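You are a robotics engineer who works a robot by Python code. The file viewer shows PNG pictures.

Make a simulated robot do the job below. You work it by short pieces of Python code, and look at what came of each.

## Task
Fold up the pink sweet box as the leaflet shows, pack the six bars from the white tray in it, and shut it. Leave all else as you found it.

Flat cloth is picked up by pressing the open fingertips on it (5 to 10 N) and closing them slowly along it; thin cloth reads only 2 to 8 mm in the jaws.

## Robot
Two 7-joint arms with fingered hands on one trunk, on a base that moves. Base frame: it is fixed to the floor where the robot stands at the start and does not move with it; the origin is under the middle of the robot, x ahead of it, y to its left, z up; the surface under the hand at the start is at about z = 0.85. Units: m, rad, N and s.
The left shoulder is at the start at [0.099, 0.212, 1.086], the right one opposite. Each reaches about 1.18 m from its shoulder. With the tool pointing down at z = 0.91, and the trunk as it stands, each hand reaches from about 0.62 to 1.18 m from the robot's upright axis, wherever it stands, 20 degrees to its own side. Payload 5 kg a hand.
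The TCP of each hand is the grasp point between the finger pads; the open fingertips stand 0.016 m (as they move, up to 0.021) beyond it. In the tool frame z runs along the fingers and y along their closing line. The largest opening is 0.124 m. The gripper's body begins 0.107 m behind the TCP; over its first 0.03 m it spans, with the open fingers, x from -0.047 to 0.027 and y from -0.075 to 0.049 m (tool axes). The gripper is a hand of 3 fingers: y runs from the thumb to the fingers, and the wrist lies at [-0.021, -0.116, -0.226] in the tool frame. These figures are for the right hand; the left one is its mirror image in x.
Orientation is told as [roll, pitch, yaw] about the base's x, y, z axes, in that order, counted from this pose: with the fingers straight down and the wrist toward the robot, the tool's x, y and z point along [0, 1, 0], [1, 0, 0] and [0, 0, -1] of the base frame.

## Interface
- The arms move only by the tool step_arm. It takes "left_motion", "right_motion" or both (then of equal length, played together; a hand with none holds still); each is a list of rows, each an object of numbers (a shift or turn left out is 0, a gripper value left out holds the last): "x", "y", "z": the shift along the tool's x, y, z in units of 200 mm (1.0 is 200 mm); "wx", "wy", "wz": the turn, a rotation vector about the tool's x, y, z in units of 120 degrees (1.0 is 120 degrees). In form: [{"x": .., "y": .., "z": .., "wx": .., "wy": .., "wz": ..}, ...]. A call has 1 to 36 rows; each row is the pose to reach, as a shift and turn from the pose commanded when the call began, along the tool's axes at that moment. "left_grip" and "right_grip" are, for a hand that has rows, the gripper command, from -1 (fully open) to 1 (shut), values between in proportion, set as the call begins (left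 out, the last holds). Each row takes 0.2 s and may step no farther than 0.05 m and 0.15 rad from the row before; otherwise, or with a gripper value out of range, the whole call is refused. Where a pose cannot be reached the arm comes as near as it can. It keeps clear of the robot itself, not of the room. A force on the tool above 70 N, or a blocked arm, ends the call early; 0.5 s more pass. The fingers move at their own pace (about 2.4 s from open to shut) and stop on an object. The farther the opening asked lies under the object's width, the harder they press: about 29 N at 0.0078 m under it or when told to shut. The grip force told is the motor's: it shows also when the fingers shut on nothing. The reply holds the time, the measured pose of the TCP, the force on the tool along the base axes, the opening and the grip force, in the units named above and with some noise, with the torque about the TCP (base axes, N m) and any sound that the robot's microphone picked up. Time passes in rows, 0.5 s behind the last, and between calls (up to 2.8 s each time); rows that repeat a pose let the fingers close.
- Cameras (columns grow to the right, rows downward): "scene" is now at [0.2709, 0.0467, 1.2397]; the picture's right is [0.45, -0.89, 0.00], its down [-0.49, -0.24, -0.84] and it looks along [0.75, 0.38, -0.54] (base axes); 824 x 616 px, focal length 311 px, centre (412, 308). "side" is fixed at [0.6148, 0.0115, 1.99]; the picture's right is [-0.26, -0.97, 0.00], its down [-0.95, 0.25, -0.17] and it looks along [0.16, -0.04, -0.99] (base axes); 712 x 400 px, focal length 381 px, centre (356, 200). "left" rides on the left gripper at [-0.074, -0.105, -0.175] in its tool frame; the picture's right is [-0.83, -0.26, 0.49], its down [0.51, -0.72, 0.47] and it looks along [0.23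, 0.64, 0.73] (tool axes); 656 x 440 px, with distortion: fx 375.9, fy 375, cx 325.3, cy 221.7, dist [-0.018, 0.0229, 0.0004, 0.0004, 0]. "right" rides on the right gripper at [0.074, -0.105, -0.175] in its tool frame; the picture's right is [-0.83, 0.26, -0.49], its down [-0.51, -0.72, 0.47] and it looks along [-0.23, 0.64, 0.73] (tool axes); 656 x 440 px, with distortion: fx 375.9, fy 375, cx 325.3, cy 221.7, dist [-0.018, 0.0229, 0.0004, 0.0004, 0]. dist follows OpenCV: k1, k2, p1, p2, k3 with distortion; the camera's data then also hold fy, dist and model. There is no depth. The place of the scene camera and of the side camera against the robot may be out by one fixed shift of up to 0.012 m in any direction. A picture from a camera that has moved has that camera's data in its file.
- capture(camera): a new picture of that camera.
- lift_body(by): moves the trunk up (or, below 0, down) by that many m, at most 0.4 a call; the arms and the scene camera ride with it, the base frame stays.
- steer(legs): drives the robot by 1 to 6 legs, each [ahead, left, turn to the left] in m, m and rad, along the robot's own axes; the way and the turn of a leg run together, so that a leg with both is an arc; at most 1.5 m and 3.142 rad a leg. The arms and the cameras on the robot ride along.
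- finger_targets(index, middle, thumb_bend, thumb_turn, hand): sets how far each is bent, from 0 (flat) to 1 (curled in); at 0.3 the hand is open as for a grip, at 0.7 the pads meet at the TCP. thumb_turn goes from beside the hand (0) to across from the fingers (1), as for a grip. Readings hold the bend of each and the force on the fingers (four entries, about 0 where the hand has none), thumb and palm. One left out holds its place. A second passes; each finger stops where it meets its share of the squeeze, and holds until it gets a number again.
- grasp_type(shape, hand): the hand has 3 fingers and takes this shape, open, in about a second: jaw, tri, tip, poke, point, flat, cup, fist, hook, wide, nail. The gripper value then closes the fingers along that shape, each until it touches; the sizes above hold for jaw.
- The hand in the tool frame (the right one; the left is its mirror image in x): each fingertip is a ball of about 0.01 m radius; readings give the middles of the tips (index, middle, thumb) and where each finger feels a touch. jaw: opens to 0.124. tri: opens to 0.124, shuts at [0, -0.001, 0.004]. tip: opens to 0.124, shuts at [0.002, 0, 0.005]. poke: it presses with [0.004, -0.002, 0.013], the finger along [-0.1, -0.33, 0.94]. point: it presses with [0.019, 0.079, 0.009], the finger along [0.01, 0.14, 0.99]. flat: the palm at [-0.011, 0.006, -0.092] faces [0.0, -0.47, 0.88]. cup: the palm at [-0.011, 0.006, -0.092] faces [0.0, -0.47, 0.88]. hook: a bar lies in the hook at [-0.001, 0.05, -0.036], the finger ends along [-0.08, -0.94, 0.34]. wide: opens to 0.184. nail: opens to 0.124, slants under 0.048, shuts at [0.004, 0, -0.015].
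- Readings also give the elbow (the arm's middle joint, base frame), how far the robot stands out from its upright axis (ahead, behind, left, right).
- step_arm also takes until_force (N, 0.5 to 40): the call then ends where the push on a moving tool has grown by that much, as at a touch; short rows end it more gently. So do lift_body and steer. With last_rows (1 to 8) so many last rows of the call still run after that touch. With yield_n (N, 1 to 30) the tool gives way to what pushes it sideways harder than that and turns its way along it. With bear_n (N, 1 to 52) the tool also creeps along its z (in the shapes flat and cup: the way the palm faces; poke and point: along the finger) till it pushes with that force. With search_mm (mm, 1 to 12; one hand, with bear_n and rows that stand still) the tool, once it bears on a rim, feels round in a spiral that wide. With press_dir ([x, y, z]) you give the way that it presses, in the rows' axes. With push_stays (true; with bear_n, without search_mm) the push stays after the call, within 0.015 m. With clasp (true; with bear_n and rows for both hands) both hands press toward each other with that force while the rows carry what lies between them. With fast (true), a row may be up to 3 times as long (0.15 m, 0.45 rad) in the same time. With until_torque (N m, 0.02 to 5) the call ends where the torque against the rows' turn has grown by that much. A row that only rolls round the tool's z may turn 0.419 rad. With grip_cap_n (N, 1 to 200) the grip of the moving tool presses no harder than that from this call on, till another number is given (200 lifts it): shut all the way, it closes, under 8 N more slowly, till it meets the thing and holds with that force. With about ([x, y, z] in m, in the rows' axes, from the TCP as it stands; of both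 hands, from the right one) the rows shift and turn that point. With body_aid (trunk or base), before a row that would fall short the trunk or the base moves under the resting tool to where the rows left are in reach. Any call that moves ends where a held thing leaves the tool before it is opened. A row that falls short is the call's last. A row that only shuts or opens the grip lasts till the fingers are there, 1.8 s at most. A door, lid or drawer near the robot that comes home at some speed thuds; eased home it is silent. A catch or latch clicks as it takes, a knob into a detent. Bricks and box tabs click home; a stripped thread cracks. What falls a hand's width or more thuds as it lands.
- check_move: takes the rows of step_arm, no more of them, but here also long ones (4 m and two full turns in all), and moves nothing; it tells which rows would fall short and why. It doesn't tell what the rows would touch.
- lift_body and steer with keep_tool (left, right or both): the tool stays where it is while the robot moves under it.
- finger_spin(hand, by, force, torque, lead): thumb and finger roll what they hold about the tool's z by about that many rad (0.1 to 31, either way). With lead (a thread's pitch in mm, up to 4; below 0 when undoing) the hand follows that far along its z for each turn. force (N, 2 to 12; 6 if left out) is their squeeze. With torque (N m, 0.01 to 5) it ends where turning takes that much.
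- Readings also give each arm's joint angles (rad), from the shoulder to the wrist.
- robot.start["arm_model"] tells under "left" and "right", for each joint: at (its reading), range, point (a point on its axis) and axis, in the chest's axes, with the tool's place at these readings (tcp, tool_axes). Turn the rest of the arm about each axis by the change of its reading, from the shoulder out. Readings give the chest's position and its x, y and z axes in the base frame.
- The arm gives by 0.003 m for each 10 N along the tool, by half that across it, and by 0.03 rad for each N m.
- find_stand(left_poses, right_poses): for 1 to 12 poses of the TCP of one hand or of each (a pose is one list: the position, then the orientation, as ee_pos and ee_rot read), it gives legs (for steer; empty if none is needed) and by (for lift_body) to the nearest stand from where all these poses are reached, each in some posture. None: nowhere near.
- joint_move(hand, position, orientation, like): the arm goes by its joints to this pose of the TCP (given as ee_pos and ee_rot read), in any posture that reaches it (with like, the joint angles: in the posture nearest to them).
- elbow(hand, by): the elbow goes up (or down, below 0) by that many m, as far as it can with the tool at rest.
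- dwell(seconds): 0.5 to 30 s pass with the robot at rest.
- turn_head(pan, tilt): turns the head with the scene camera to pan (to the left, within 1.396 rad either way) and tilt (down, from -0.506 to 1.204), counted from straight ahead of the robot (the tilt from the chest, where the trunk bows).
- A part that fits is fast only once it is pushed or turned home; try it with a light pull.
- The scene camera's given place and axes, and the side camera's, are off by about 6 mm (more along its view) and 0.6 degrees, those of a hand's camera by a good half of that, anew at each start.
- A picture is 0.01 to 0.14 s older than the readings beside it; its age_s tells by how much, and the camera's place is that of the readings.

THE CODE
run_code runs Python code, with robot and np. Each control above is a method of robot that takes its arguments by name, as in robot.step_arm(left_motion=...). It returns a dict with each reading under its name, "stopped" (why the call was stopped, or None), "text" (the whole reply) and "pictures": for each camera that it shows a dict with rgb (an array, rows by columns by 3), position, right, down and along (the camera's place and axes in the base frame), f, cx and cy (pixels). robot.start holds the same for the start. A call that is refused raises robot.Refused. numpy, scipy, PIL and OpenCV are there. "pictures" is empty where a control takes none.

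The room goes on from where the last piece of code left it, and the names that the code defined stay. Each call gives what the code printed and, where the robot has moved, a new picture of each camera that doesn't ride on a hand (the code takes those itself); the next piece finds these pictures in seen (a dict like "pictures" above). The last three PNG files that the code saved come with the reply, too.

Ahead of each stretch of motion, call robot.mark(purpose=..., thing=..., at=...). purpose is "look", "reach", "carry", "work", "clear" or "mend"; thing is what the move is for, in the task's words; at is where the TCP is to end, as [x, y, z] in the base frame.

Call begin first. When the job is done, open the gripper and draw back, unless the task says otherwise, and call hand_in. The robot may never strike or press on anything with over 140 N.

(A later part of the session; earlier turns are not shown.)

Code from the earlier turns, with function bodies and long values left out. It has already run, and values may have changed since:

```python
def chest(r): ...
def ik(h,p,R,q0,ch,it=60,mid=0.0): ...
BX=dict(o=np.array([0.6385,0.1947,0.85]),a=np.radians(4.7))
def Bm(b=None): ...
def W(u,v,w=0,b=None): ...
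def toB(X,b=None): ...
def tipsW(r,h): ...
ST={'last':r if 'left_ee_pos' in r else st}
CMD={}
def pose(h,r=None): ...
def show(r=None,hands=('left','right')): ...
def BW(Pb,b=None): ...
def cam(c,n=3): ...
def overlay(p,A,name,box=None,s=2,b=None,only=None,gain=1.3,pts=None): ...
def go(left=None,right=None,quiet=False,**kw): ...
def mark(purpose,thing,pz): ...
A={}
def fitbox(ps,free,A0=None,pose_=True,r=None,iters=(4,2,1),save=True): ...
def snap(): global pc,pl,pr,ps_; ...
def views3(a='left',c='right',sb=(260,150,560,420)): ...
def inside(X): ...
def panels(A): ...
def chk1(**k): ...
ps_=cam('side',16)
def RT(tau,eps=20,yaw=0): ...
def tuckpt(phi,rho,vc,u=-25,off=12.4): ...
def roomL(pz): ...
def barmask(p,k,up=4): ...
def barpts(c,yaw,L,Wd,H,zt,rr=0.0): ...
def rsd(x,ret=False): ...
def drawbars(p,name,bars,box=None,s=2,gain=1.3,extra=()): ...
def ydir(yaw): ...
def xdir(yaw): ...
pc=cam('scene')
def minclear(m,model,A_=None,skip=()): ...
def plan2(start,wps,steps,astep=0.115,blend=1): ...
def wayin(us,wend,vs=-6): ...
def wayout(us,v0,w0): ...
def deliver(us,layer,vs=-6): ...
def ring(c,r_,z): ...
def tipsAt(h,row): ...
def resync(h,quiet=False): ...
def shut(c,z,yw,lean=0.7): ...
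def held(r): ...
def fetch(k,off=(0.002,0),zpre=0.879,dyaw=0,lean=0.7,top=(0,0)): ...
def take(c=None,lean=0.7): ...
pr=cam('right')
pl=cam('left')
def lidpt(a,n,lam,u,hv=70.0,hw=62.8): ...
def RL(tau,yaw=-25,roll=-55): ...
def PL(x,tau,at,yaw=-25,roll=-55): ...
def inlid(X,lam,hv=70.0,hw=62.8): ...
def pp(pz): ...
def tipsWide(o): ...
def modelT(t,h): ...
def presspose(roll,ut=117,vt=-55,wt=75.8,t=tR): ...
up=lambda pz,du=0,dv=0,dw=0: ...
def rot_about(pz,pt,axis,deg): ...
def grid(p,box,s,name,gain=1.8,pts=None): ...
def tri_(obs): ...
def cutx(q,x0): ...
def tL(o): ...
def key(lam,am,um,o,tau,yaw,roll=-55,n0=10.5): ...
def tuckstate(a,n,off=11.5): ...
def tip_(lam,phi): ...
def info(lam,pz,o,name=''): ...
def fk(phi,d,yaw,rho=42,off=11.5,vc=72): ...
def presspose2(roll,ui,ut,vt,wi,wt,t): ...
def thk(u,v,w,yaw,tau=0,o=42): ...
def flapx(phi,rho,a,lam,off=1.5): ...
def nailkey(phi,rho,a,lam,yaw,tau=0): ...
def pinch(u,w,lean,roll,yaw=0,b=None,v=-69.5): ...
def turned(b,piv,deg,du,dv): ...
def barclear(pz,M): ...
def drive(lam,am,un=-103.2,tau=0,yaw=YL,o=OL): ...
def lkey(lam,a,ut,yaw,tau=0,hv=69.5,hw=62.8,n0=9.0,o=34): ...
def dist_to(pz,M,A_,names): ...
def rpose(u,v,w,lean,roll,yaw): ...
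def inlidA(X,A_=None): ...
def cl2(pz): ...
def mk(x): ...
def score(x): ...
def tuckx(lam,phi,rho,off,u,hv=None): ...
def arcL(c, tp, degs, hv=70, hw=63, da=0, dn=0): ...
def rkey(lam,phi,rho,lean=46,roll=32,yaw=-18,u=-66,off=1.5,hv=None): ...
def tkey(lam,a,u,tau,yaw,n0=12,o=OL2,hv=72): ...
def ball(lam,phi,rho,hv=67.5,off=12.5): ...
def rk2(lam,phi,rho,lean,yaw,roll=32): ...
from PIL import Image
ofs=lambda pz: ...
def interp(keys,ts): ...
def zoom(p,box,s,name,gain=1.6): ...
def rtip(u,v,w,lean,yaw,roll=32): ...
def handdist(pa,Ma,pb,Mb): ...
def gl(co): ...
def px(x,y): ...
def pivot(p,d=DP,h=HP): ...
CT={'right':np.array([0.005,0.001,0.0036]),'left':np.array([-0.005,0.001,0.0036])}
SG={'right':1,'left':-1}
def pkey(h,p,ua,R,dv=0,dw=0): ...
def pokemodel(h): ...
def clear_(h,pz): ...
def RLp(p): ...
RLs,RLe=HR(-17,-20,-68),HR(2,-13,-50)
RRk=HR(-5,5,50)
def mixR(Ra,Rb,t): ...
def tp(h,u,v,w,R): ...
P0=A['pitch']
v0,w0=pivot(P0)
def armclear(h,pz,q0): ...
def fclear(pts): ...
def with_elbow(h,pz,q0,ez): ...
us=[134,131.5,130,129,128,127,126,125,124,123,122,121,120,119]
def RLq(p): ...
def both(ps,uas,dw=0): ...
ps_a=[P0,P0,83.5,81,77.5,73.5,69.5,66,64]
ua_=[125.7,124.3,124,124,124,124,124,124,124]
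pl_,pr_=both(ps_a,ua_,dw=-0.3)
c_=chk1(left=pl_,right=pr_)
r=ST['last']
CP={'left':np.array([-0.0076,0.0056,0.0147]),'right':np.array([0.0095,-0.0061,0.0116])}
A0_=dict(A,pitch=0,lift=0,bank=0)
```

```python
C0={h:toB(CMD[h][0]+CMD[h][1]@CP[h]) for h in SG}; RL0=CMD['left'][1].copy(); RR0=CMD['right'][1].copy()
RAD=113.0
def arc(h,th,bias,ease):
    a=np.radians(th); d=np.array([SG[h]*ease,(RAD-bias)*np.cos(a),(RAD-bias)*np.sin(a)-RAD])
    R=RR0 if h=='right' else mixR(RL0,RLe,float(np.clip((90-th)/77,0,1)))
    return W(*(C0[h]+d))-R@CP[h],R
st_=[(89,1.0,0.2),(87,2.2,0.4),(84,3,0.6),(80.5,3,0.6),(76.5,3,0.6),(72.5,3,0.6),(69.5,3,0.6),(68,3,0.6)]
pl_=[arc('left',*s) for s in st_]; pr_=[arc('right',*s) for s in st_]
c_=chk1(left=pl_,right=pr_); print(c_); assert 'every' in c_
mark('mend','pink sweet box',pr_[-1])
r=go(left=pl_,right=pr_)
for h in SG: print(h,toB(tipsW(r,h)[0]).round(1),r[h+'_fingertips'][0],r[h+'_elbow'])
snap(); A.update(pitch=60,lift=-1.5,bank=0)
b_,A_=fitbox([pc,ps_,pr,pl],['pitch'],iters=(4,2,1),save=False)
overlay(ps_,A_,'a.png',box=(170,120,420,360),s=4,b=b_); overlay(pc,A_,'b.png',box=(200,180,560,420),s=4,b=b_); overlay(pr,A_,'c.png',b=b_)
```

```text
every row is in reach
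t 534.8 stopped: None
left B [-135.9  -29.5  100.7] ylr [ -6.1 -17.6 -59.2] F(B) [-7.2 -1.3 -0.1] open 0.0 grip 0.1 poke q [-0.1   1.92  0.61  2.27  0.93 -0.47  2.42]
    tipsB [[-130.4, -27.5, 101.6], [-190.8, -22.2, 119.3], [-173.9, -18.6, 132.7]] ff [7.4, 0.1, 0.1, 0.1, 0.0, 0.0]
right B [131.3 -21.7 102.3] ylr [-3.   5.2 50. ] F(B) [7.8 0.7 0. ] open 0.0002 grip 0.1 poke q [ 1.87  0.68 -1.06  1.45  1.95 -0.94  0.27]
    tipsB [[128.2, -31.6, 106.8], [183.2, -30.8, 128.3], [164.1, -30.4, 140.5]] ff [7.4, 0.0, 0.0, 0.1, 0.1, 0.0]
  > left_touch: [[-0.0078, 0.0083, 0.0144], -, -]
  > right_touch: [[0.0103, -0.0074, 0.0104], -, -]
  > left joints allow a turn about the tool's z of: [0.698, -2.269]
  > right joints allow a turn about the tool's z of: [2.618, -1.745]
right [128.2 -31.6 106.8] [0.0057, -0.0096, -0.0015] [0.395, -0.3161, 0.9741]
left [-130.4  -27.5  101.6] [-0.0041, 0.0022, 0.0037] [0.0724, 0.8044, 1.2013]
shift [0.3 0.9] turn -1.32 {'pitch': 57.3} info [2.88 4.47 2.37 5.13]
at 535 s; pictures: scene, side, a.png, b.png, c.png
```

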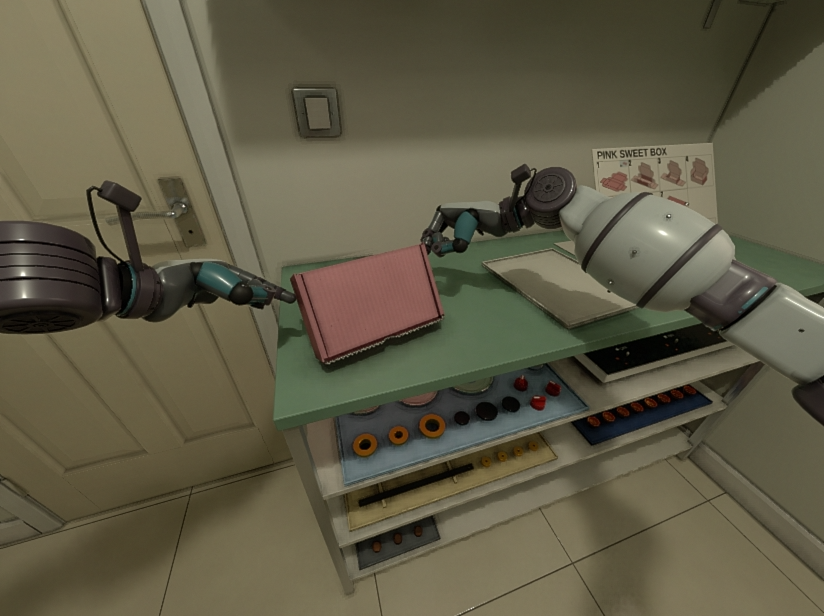

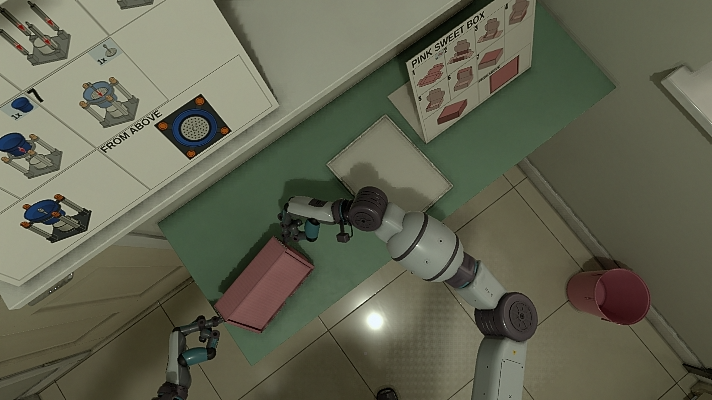

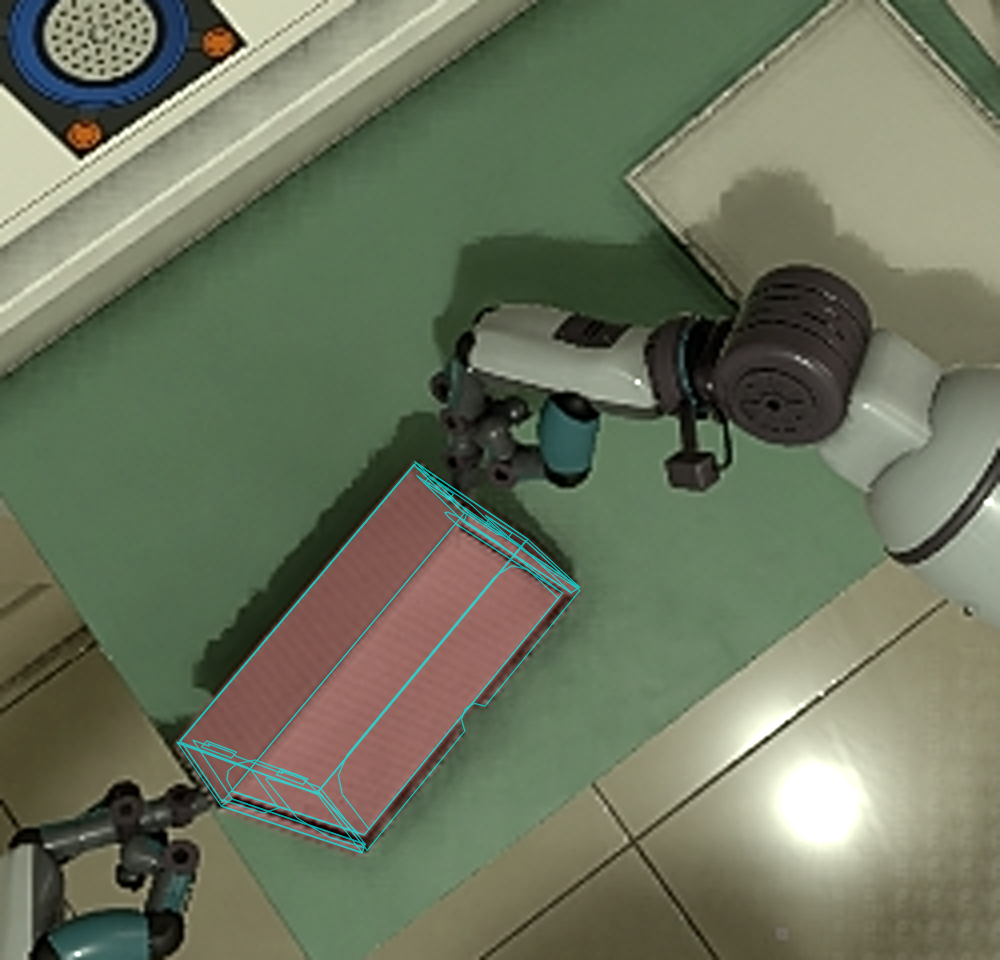

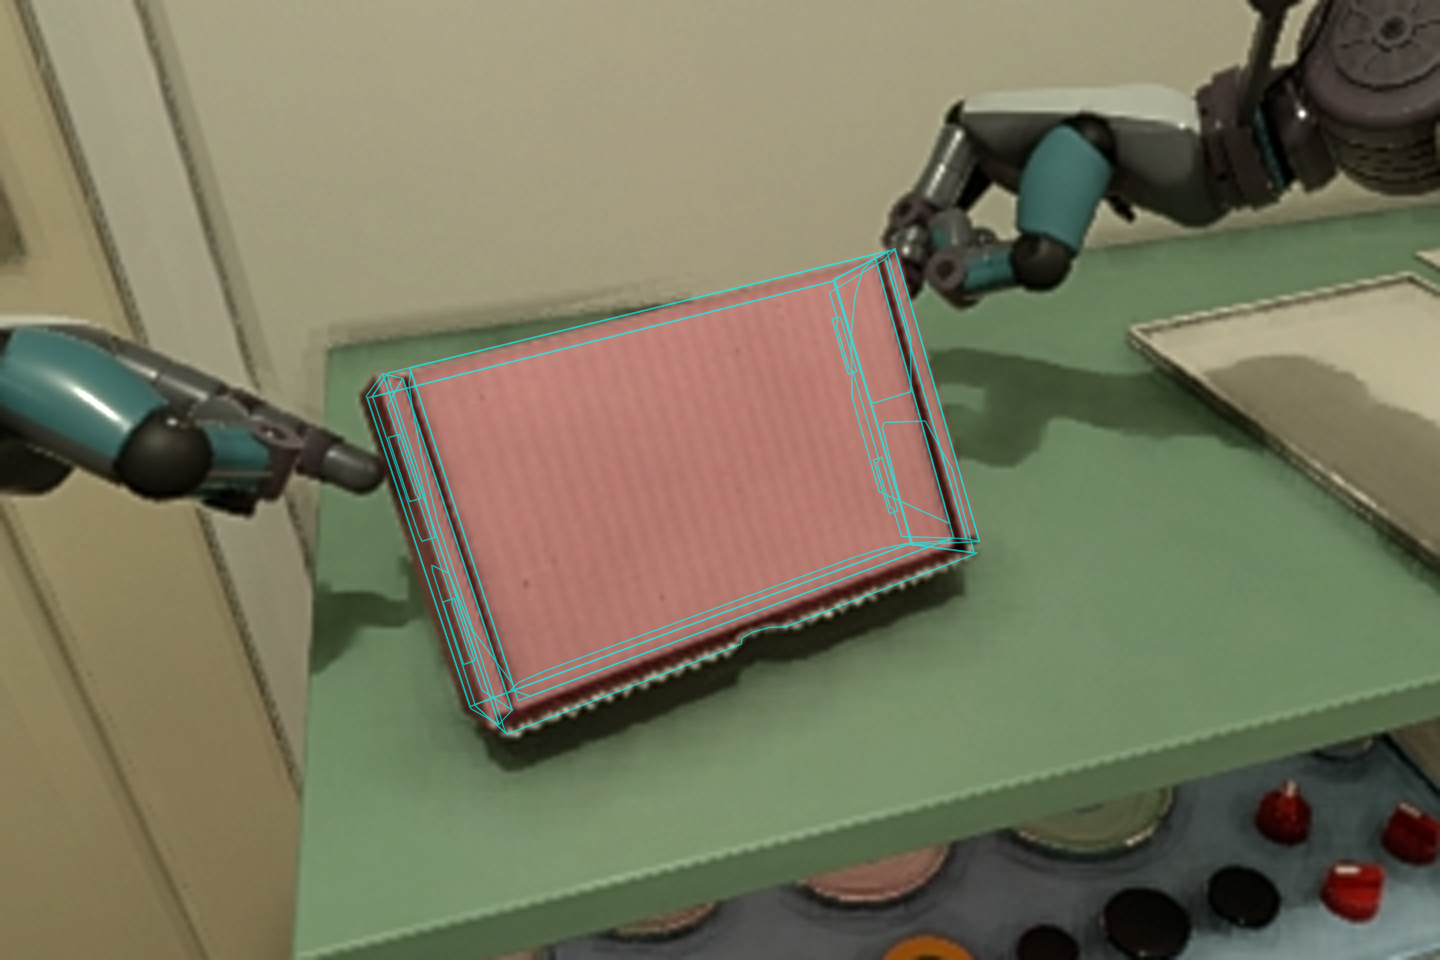

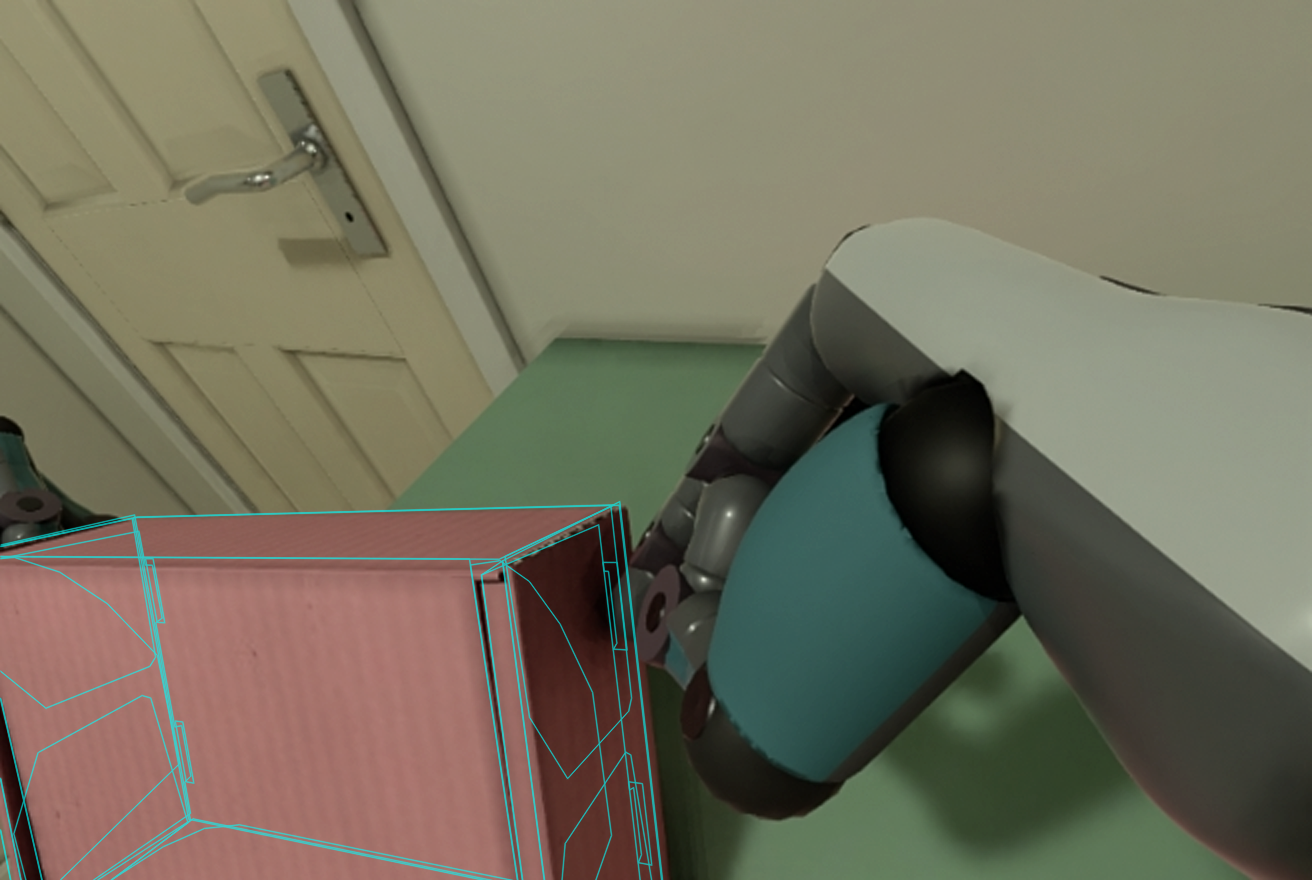

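```python
ths=[66.5,63.5,59.5,55,50.5,46,41.5,37,32.5,28,24,20.5,17.5,15,13.2,12,11.3]
pl_=[arc('left',t,3,0.4) for t in ths]; pr_=[arc('right',t,3,0.4) for t in ths]
print([np.round(clear_(h,p[-1])) for h,p in (('left',pl_),('right',pr_))],toB(pr_[-1][0]+pr_[-1][1]@CP['right']),toB(pl_[-1][0]+pl_[-1][1]@CP['left']))
q=np.array(ST['last']['right_joint angles']); ch_=chest(ST['last'])
for p in pr_[::4]: q,e,pts=ik('right',*p,q,ch_,it=60)
print('forearm',fclear(pts))
c_=chk1(left=pl_,right=pr_); print(c_); assert 'every' in c_ and fclear(pts)[0]>20
mark('mend','pink sweet box',pr_[-1])
r=go(left=pl_,right=pr_)
for h in SG: print(h,toB(tipsW(r,h)[0]).round(1),r[h+'_fingertips'][0],r[h+'_elbow'])
snap(); A.update(pitch=1,lift=-0.5,bank=0)
b_,A_=fitbox([pc,ps_,pr,pl],['pitch','lift'],iters=(4,2,1),save=False)
overlay(pl,A_,'a.png',b=b_); overlay(pc,A_,'b.png',box=(200,180,560,420),s=4,b=b_); overlay(pr,A_,'c.png',b=b_)
```

```text
[array([ 5., -4.]), array([  8., -10.])] [112.079  39.353  20.168] [-116.63    39.092   17.419]
forearm (39, 0.45)
every row is in reach
t 538.8 stopped: None
left B [-133.7   34.3   21.1] ylr [  3.9 -12.9 -49.9] F(B) [-7.4  0.   0.1] open 0.0 grip 0.0 poke q [-0.31  2.03  0.68  2.17  0.68 -0.62  2.6 ]
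    tipsB [[-126.5, 37.9, 20.2], [-185.4, 32.6, 48.3], [-167.1, 37.5, 59.3]] ff [8.0, 0.1, 0.1, 0.1, 0.0, 0.0]
right B [130.3  44.3  21.3] ylr [-3.   5.  49.9] F(B) [ 6.9 -0.6 -1.6] open 0.0002 grip 0.1 poke q [ 1.82  0.52 -1.07  1.22  1.95 -0.92  0.11]
    tipsB [[125.8, 35.5, 25.5], [182.2, 35.3, 47.5], [163.1, 35.7, 59.6]] ff [7.3, 0.0, 0.0, 0.1, 0.0, 0.0]
  > left_touch: [[-0.0074, 0.01, 0.015], -, -]
  > right_touch: [[0.0106, -0.0066, 0.0112], -, -]
  > left joints allow a turn about the tool's z of: [0.873, -2.269]
  > right joints allow a turn about the tool's z of: [2.269, -1.222]
right [125.8  35.5  25.5] [0.0064, -0.0087, -0.0001] [0.4186, -0.2493, 0.9399]
left [-126.5   37.9   20.2] [-0.0046, 0.0032, 0.0058] [0.132, 0.7891, 1.2008]
shift [-3.3  6.3] turn -1.47 {'pitch': 1.9, 'lift': -6.1} info [3.05 3.3  1.39 4.62 3.43]
at 539 s; pictures: scene, side, a.png, b.png, c.png
```

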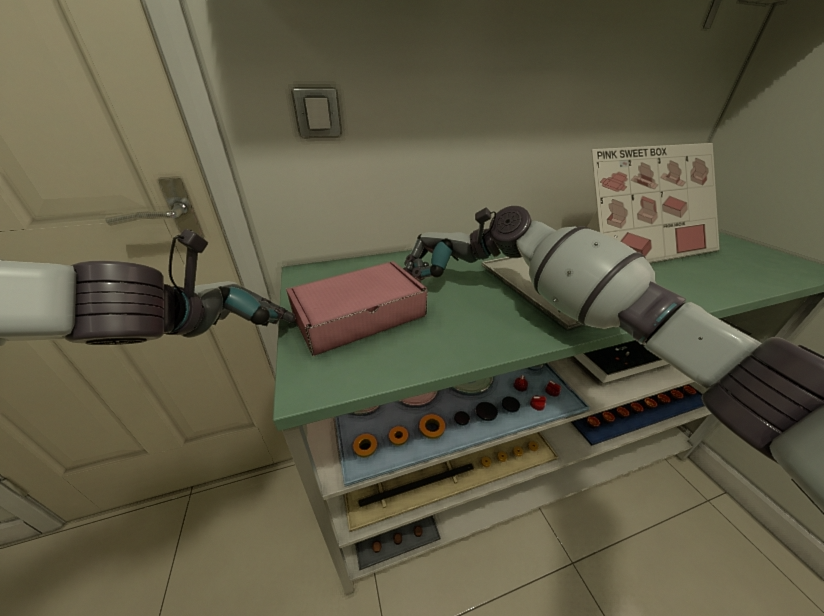

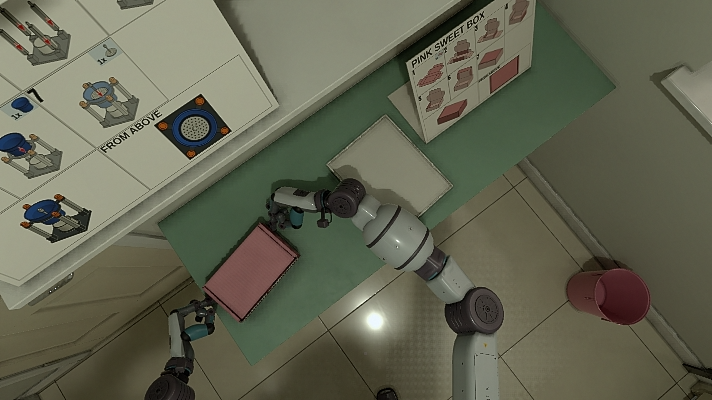

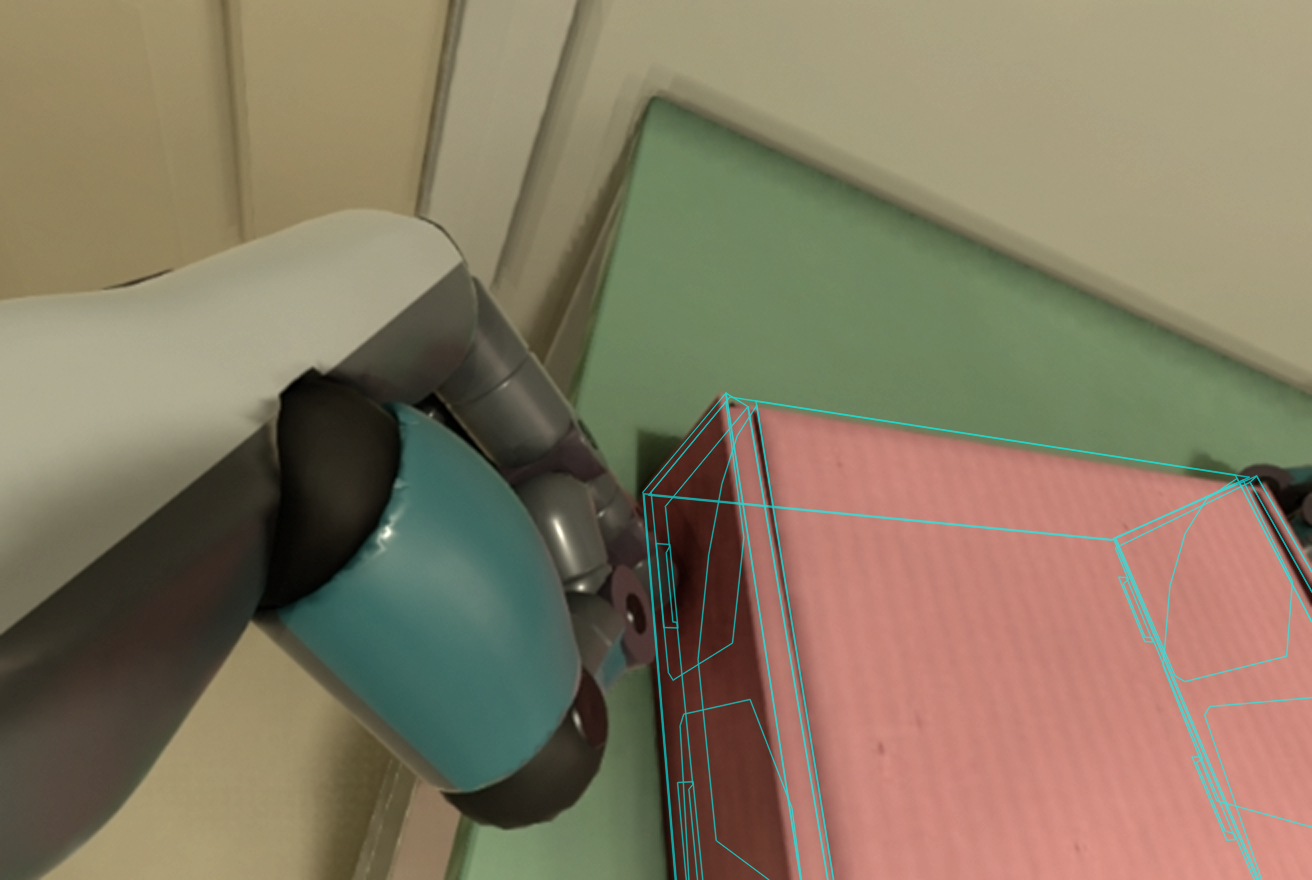

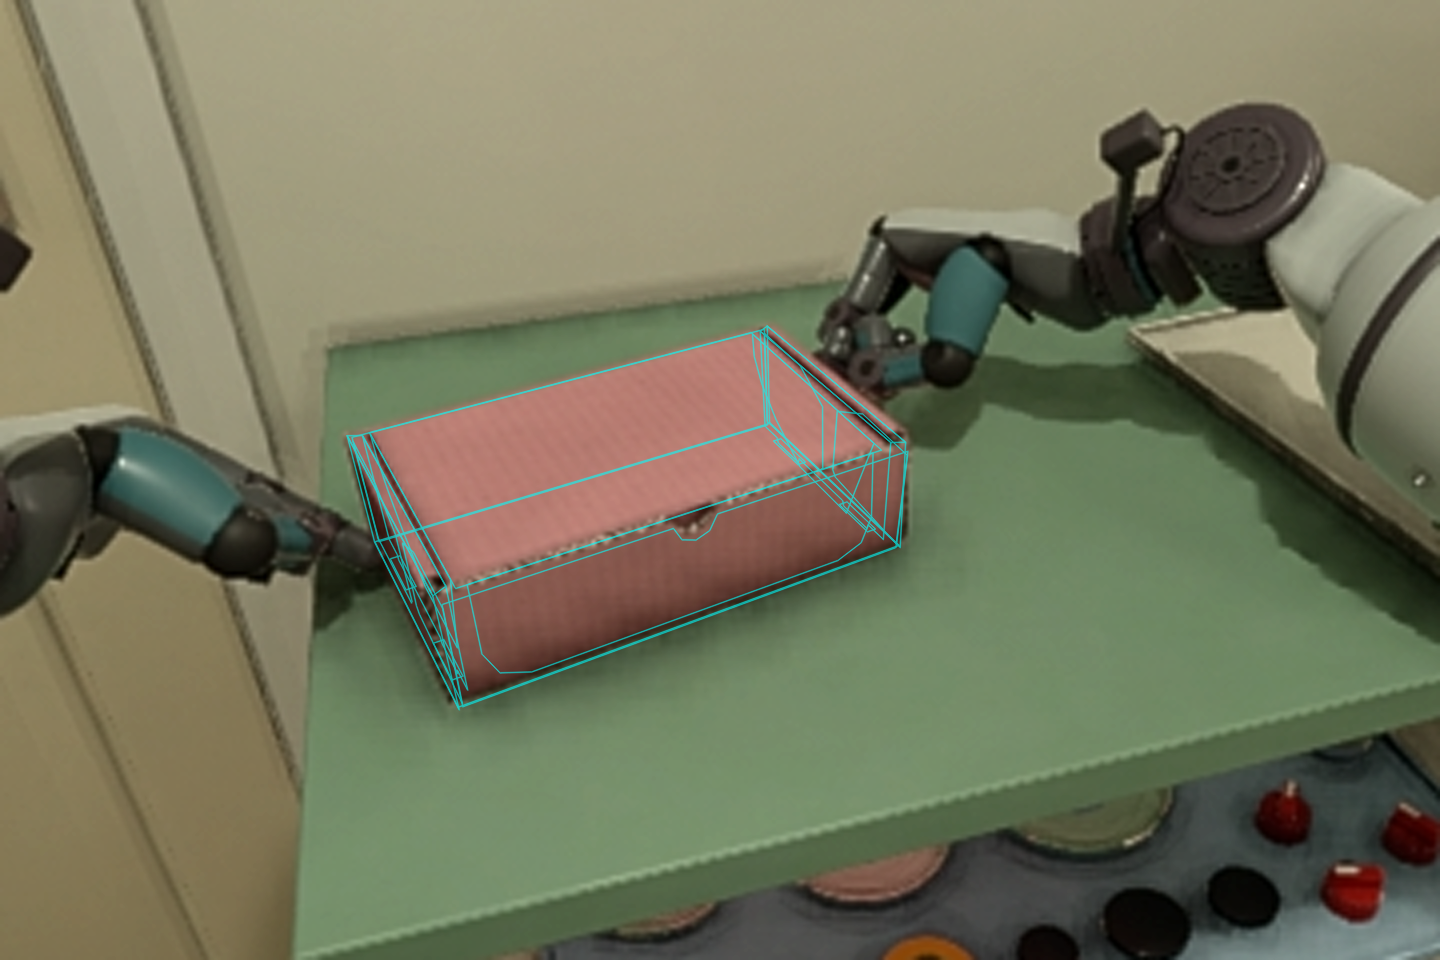

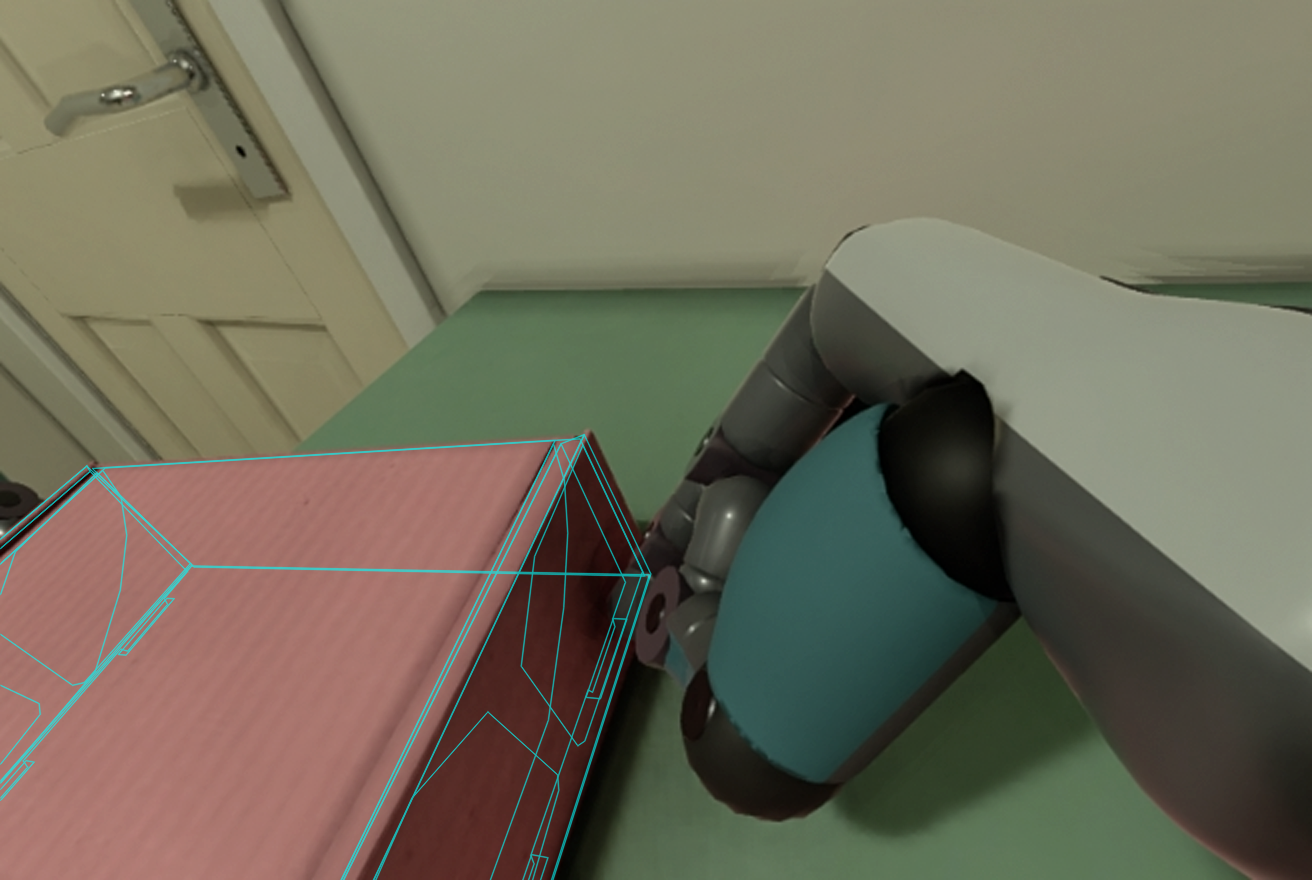

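```python
resync('left'); resync('right')
Lc,Rc_=CMD['left'],CMD['right']
offs=[(0,0,-1.5),(0,0,-3),(1.5,0,-3.3),(4.5,0,-3.3),(10,0,-3),(18,0,0),(27,-2,9),(35,-6,24),(42,-13,43),(47,-22,64),(51,-32,85),(54,-41,105),(56,-48,121),(57,-52,130)]
pl_=[up(Lc,du=-a,dv=b*0.5,dw=(c if c>0 else c*0.75)) for a,b,c in offs]; pr_=[up(Rc_,du=a,dv=b,dw=c) for a,b,c in offs]
c_=chk1(left=pl_,right=pr_); print(c_,[round(roomL(p)[0]) for p in pl_]); assert 'every' in c_
mark('mend','pink sweet box',pr_[1])
r=go(left=pl_[:2],right=pr_[:2])
mark('clear','pink sweet box',pr_[-1])
r=go(left=pl_[2:],right=pr_[2:])
snap(); A.update(pitch=0,lift=0,bank=0,f=86)
fitbox([pc,ps_,pr,pl],['lid','b'],iters=(4,2,1))
print(inside(BW(panels(A)['base'])).round(0))
pc6=cam('scene',8); ps6=cam('side',8)
zoom(pc6,(275,250,440,365),8,'a.png',1.5); zoom(ps6,(190,210,315,335),8,'b.png',1.7); overlay(pr,A,'c.png')
```

```text
left cmd [-132.3   33.3   22.2] [  3.9 -13.  -50. ] meas [-133.7   34.3   21.1] [  3.9 -12.9 -49.9]
right cmd [127.3  44.6  20.9] [-3.1  5.  50. ] meas [130.3  44.3  21.3] [-3.   5.  49.9]
every row is in reach [229, 229, 229, 229, 228, 227, 225, 224, 226, 228, 232, 235, 239, 241]
t 539.8 stopped: None
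left B [-133.7   34.9   20.2] ylr [  3.9 -12.8 -49.9] F(B) [-6.7  1.7  2.4] open 0.0 grip 0.0 poke q [-0.31  2.02  0.68  2.17  0.68 -0.62  2.6 ]
    tipsB [[-127.3, 39.0, 19.4], [-185.4, 33.2, 47.4], [-167.1, 38.1, 58.4]] ff [6.5, 0.1, 0.0, 0.1, 0.0, 0.0]
right B [130.9  44.   18.5] ylr [-3.2  5.1 49.9] F(B) [ 7.1  1.  -1.6] open 0.0002 grip 0.0 poke q [ 1.81  0.52 -1.07  1.22  1.95 -0.92  0.11]
    tipsB [[126.6, 35.8, 22.4], [182.8, 34.8, 44.6], [162.4, 34.8, 57.1]] ff [7.3, 0.1, 0.0, 0.0, 0.0, 0.1]
  > left_touch: [[-0.0081, 0.0089, 0.0138], -, -]
  > right_touch: [[0.0101, -0.0067, 0.0109], -, -]
  > left joints allow a turn about the tool's z of: [0.873, -2.269]
  > right joints allow a turn about the tool's z of: [2.269, -1.222]
t 542.6 stopped: None
left B [-190.6    7.2  152.6] ylr [  3.9 -13.1 -50.1] F(B) [0.  0.2 0.2] open 0.0 grip 0.1 poke q [ 0.12  1.87  0.57  2.27  1.14 -0.75  2.2 ]
    tipsB [[-184.9, 8.2, 153.1], [-242.4, 5.6, 179.7], [-224.1, 10.5, 190.7]] ff [0.0, 0.0, 0.1, 0.1, 0.0, 0.0]
right B [185.1  -6.7 151.4] ylr [-2.9  5.1 50. ] F(B) [-0.4  0.4 -0.2] open 0.0002 grip 0.1 poke q [ 1.94  0.64 -1.02  1.29  2.   -1.07  0.2 ]
    tipsB [[178.9, -5.6, 153.3], [237.0, -15.6, 177.4], [216.7, -15.7, 189.9]] ff [0.1, 0.0, 0.0, 0.0, 0.0, 0.1]
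  > left joints allow a turn about the tool's z of: [6.283, -2.269]
  > right joints allow a turn about the tool's z of: [2.269, -1.396]
shift [-3.8  1.8] turn -2.58 {'lid': 91.6, 'b': 91.6} info [2.59 3.81 1.77 0.59 2.44]
[[115.  58.]
 [166. 283.]
 [301. 252.]
 [250.  27.]]
at 543 s; pictures: scene, side, a.png, b.png, c.png
```

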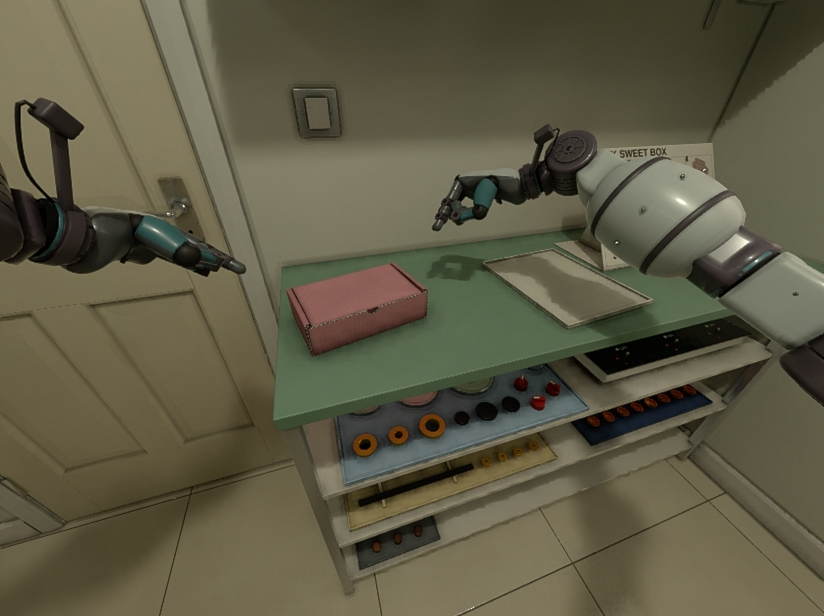

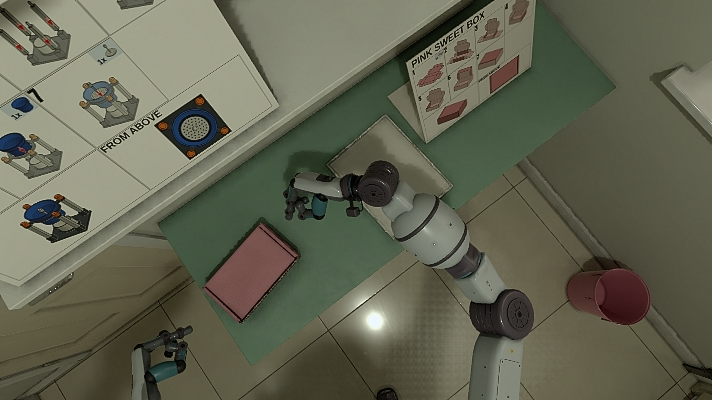

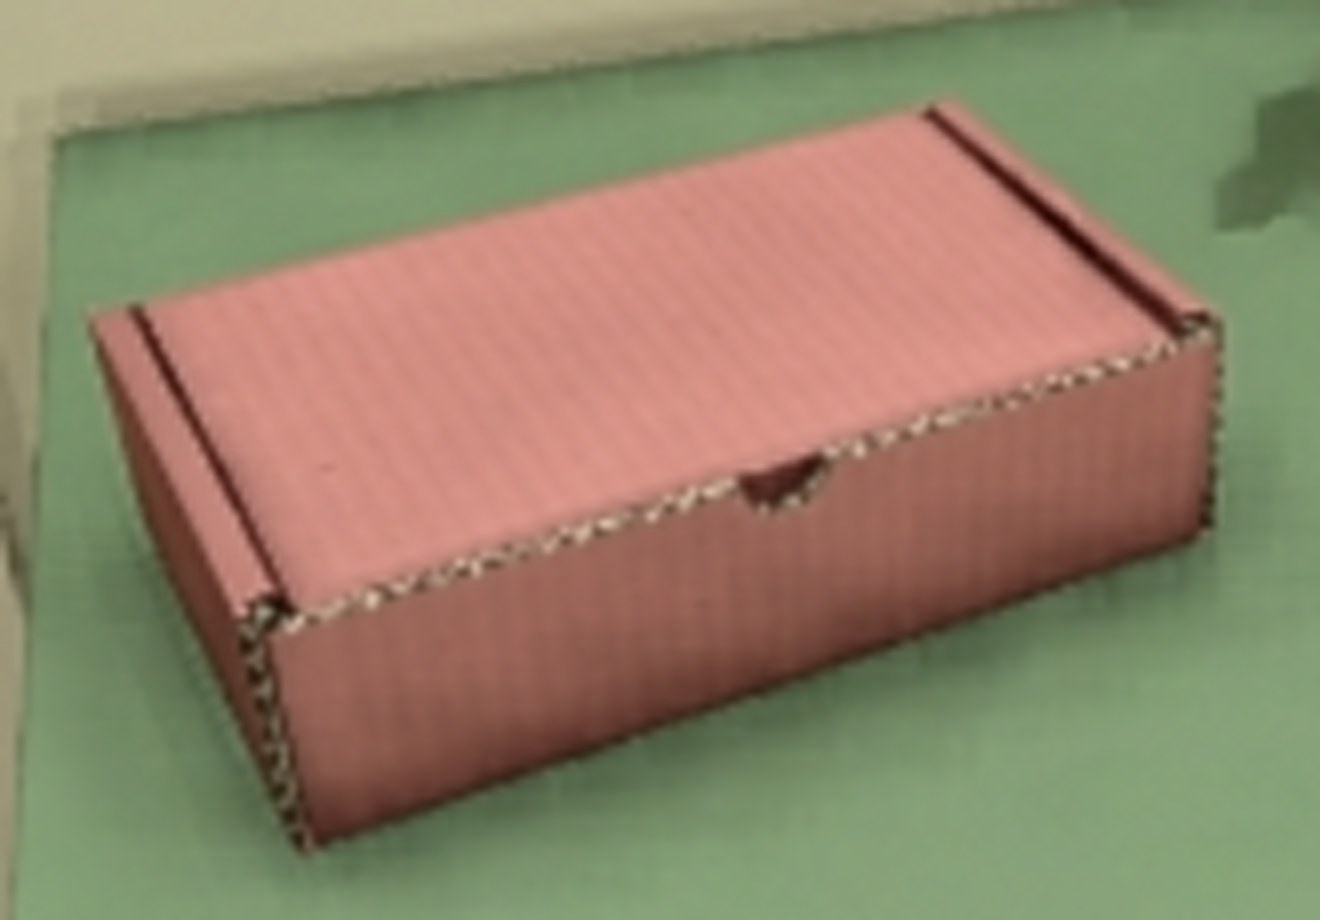

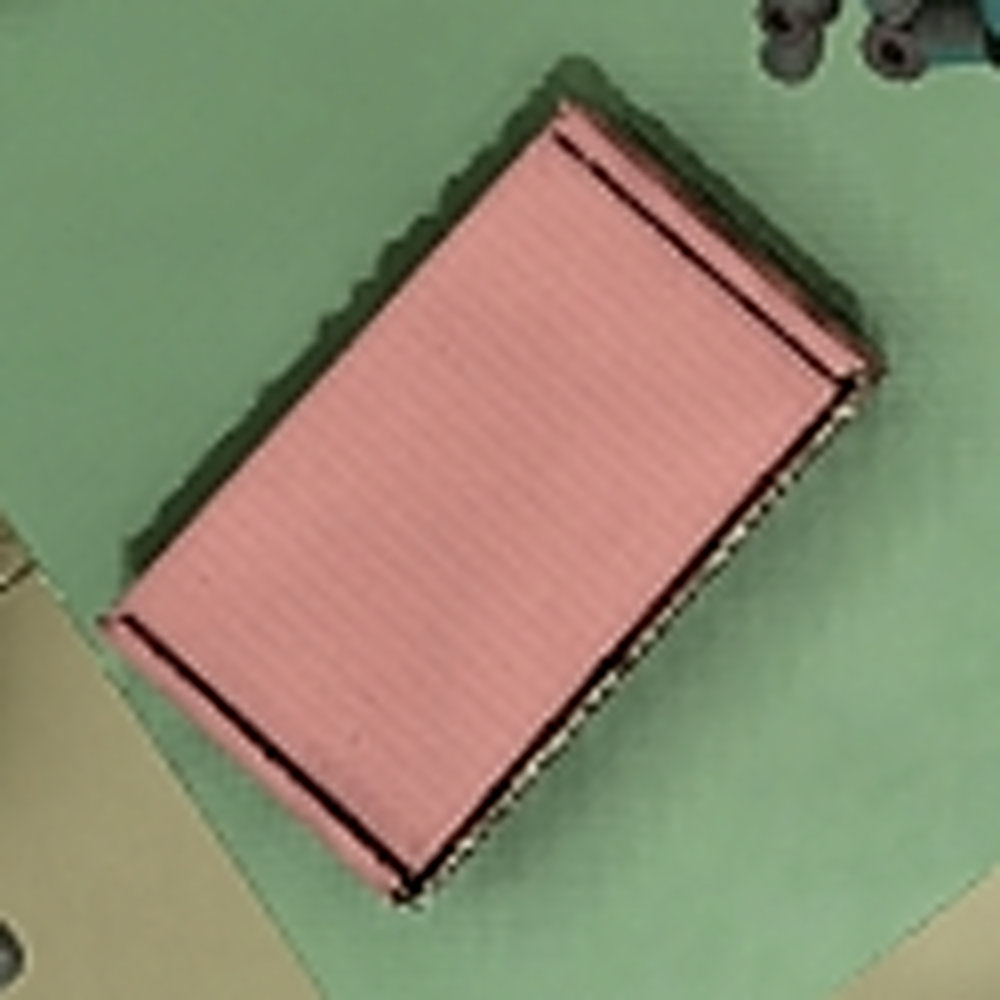

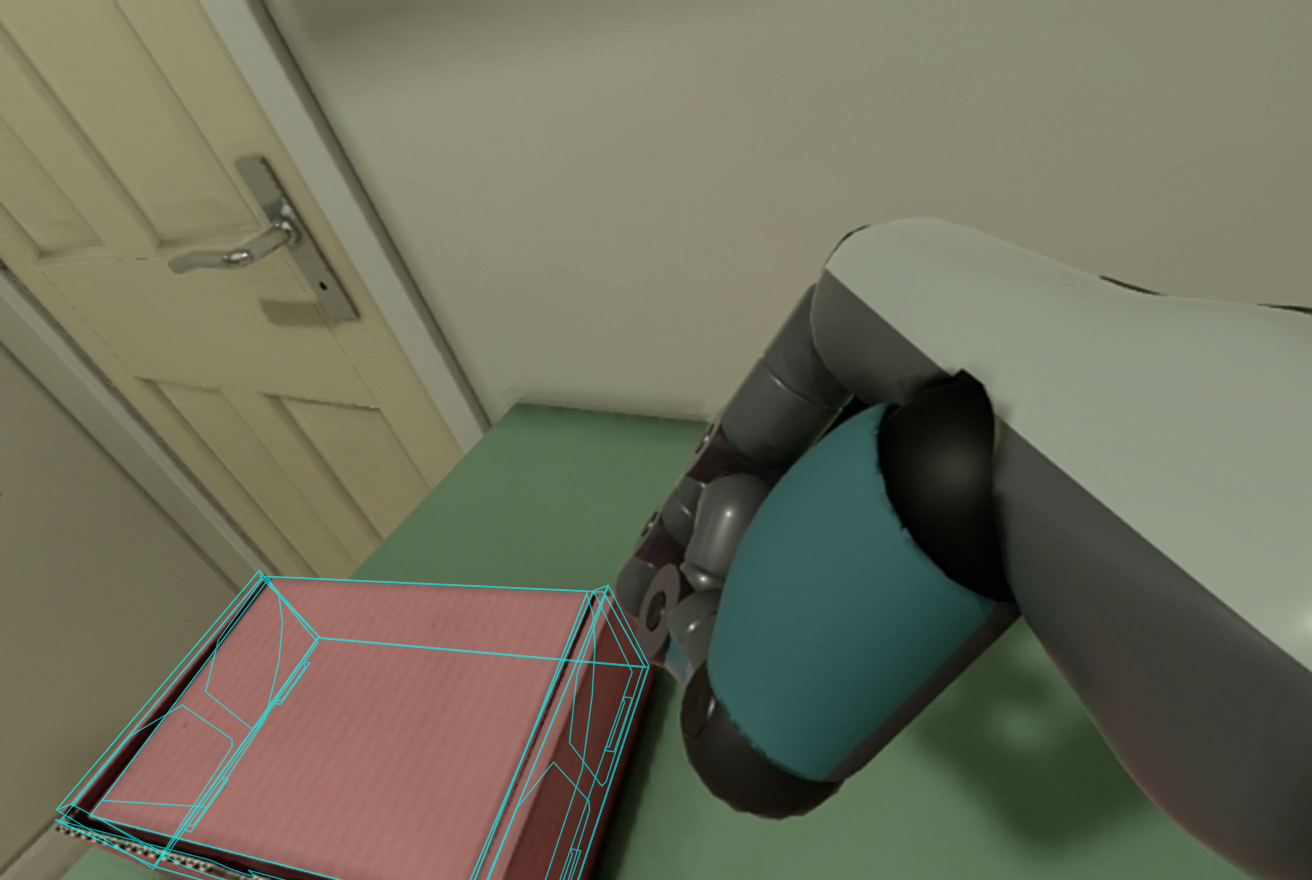

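```python
for h in ('right','left'):
    mark('clear','pink sweet box',pose(h))
    r=robot.grasp_type(shape='jaw',hand=h); ST['last']=r
show()
snap()
b_,A_=fitbox([pc,ps_,pr,pl],['lid','b','sL','sR','f'],iters=(2,1),save=False)
s0=robot.start['pictures']['side']['rgb']; s1=cam('side',6)['rgb']
Image.fromarray(np.vstack([s0,s1]).astype(np.uint8)).resize((1246,1400),Image.BICUBIC).save('a.png')
pc6=cam('scene',8); zoom(pc6,(275,250,440,365),8,'b.png',1.5)
zoom(cam('left',4),(0,0,656,440),2,'c.png',1.2)
```

```text
t 544.5 stopped: None
left B [-186.7   -2.9  152.8] ylr [  6.4 -13.1 -50.1] F(B) [ 0.4 -0.   0.4] open 0.1151 grip 0.0 jaw q [ 0.12  1.87  0.57  2.27  1.14 -0.75  2.2 ]
    tipsB [[-184.5, 62.9, 140.1], [-199.3, 55.1, 124.4], [-176.1, -69.2, 167.8]] ff [0.0, 0.1, 0.0, 0.0, 0.1, 0.1]
right B [189.    0.1 151.4] ylr [-0.4  5.  50. ] F(B) [-0.3 -0.5  0.2] open 0.1189 grip 0.1 jaw q [ 1.94  0.64 -1.02  1.28  2.   -1.07  0.2 ]
    tipsB [[180.7, 70.5, 161.4], [196.3, 72.8, 142.8], [187.6, -72.2, 143.9]] ff [0.0, 0.0, 0.0, 0.0, 0.0, 0.0]
shift [0.1 2. ] turn -0.05 {'lid': 89.9, 'b': 93.3, 'sL': 91.9, 'sR': 91.2, 'f': 84.0} info [2.31 3.65 1.6  1.44 3.16 1.22 1.47 2.57]
at 545 s; pictures: scene, side, a.png, b.png, c.png
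```

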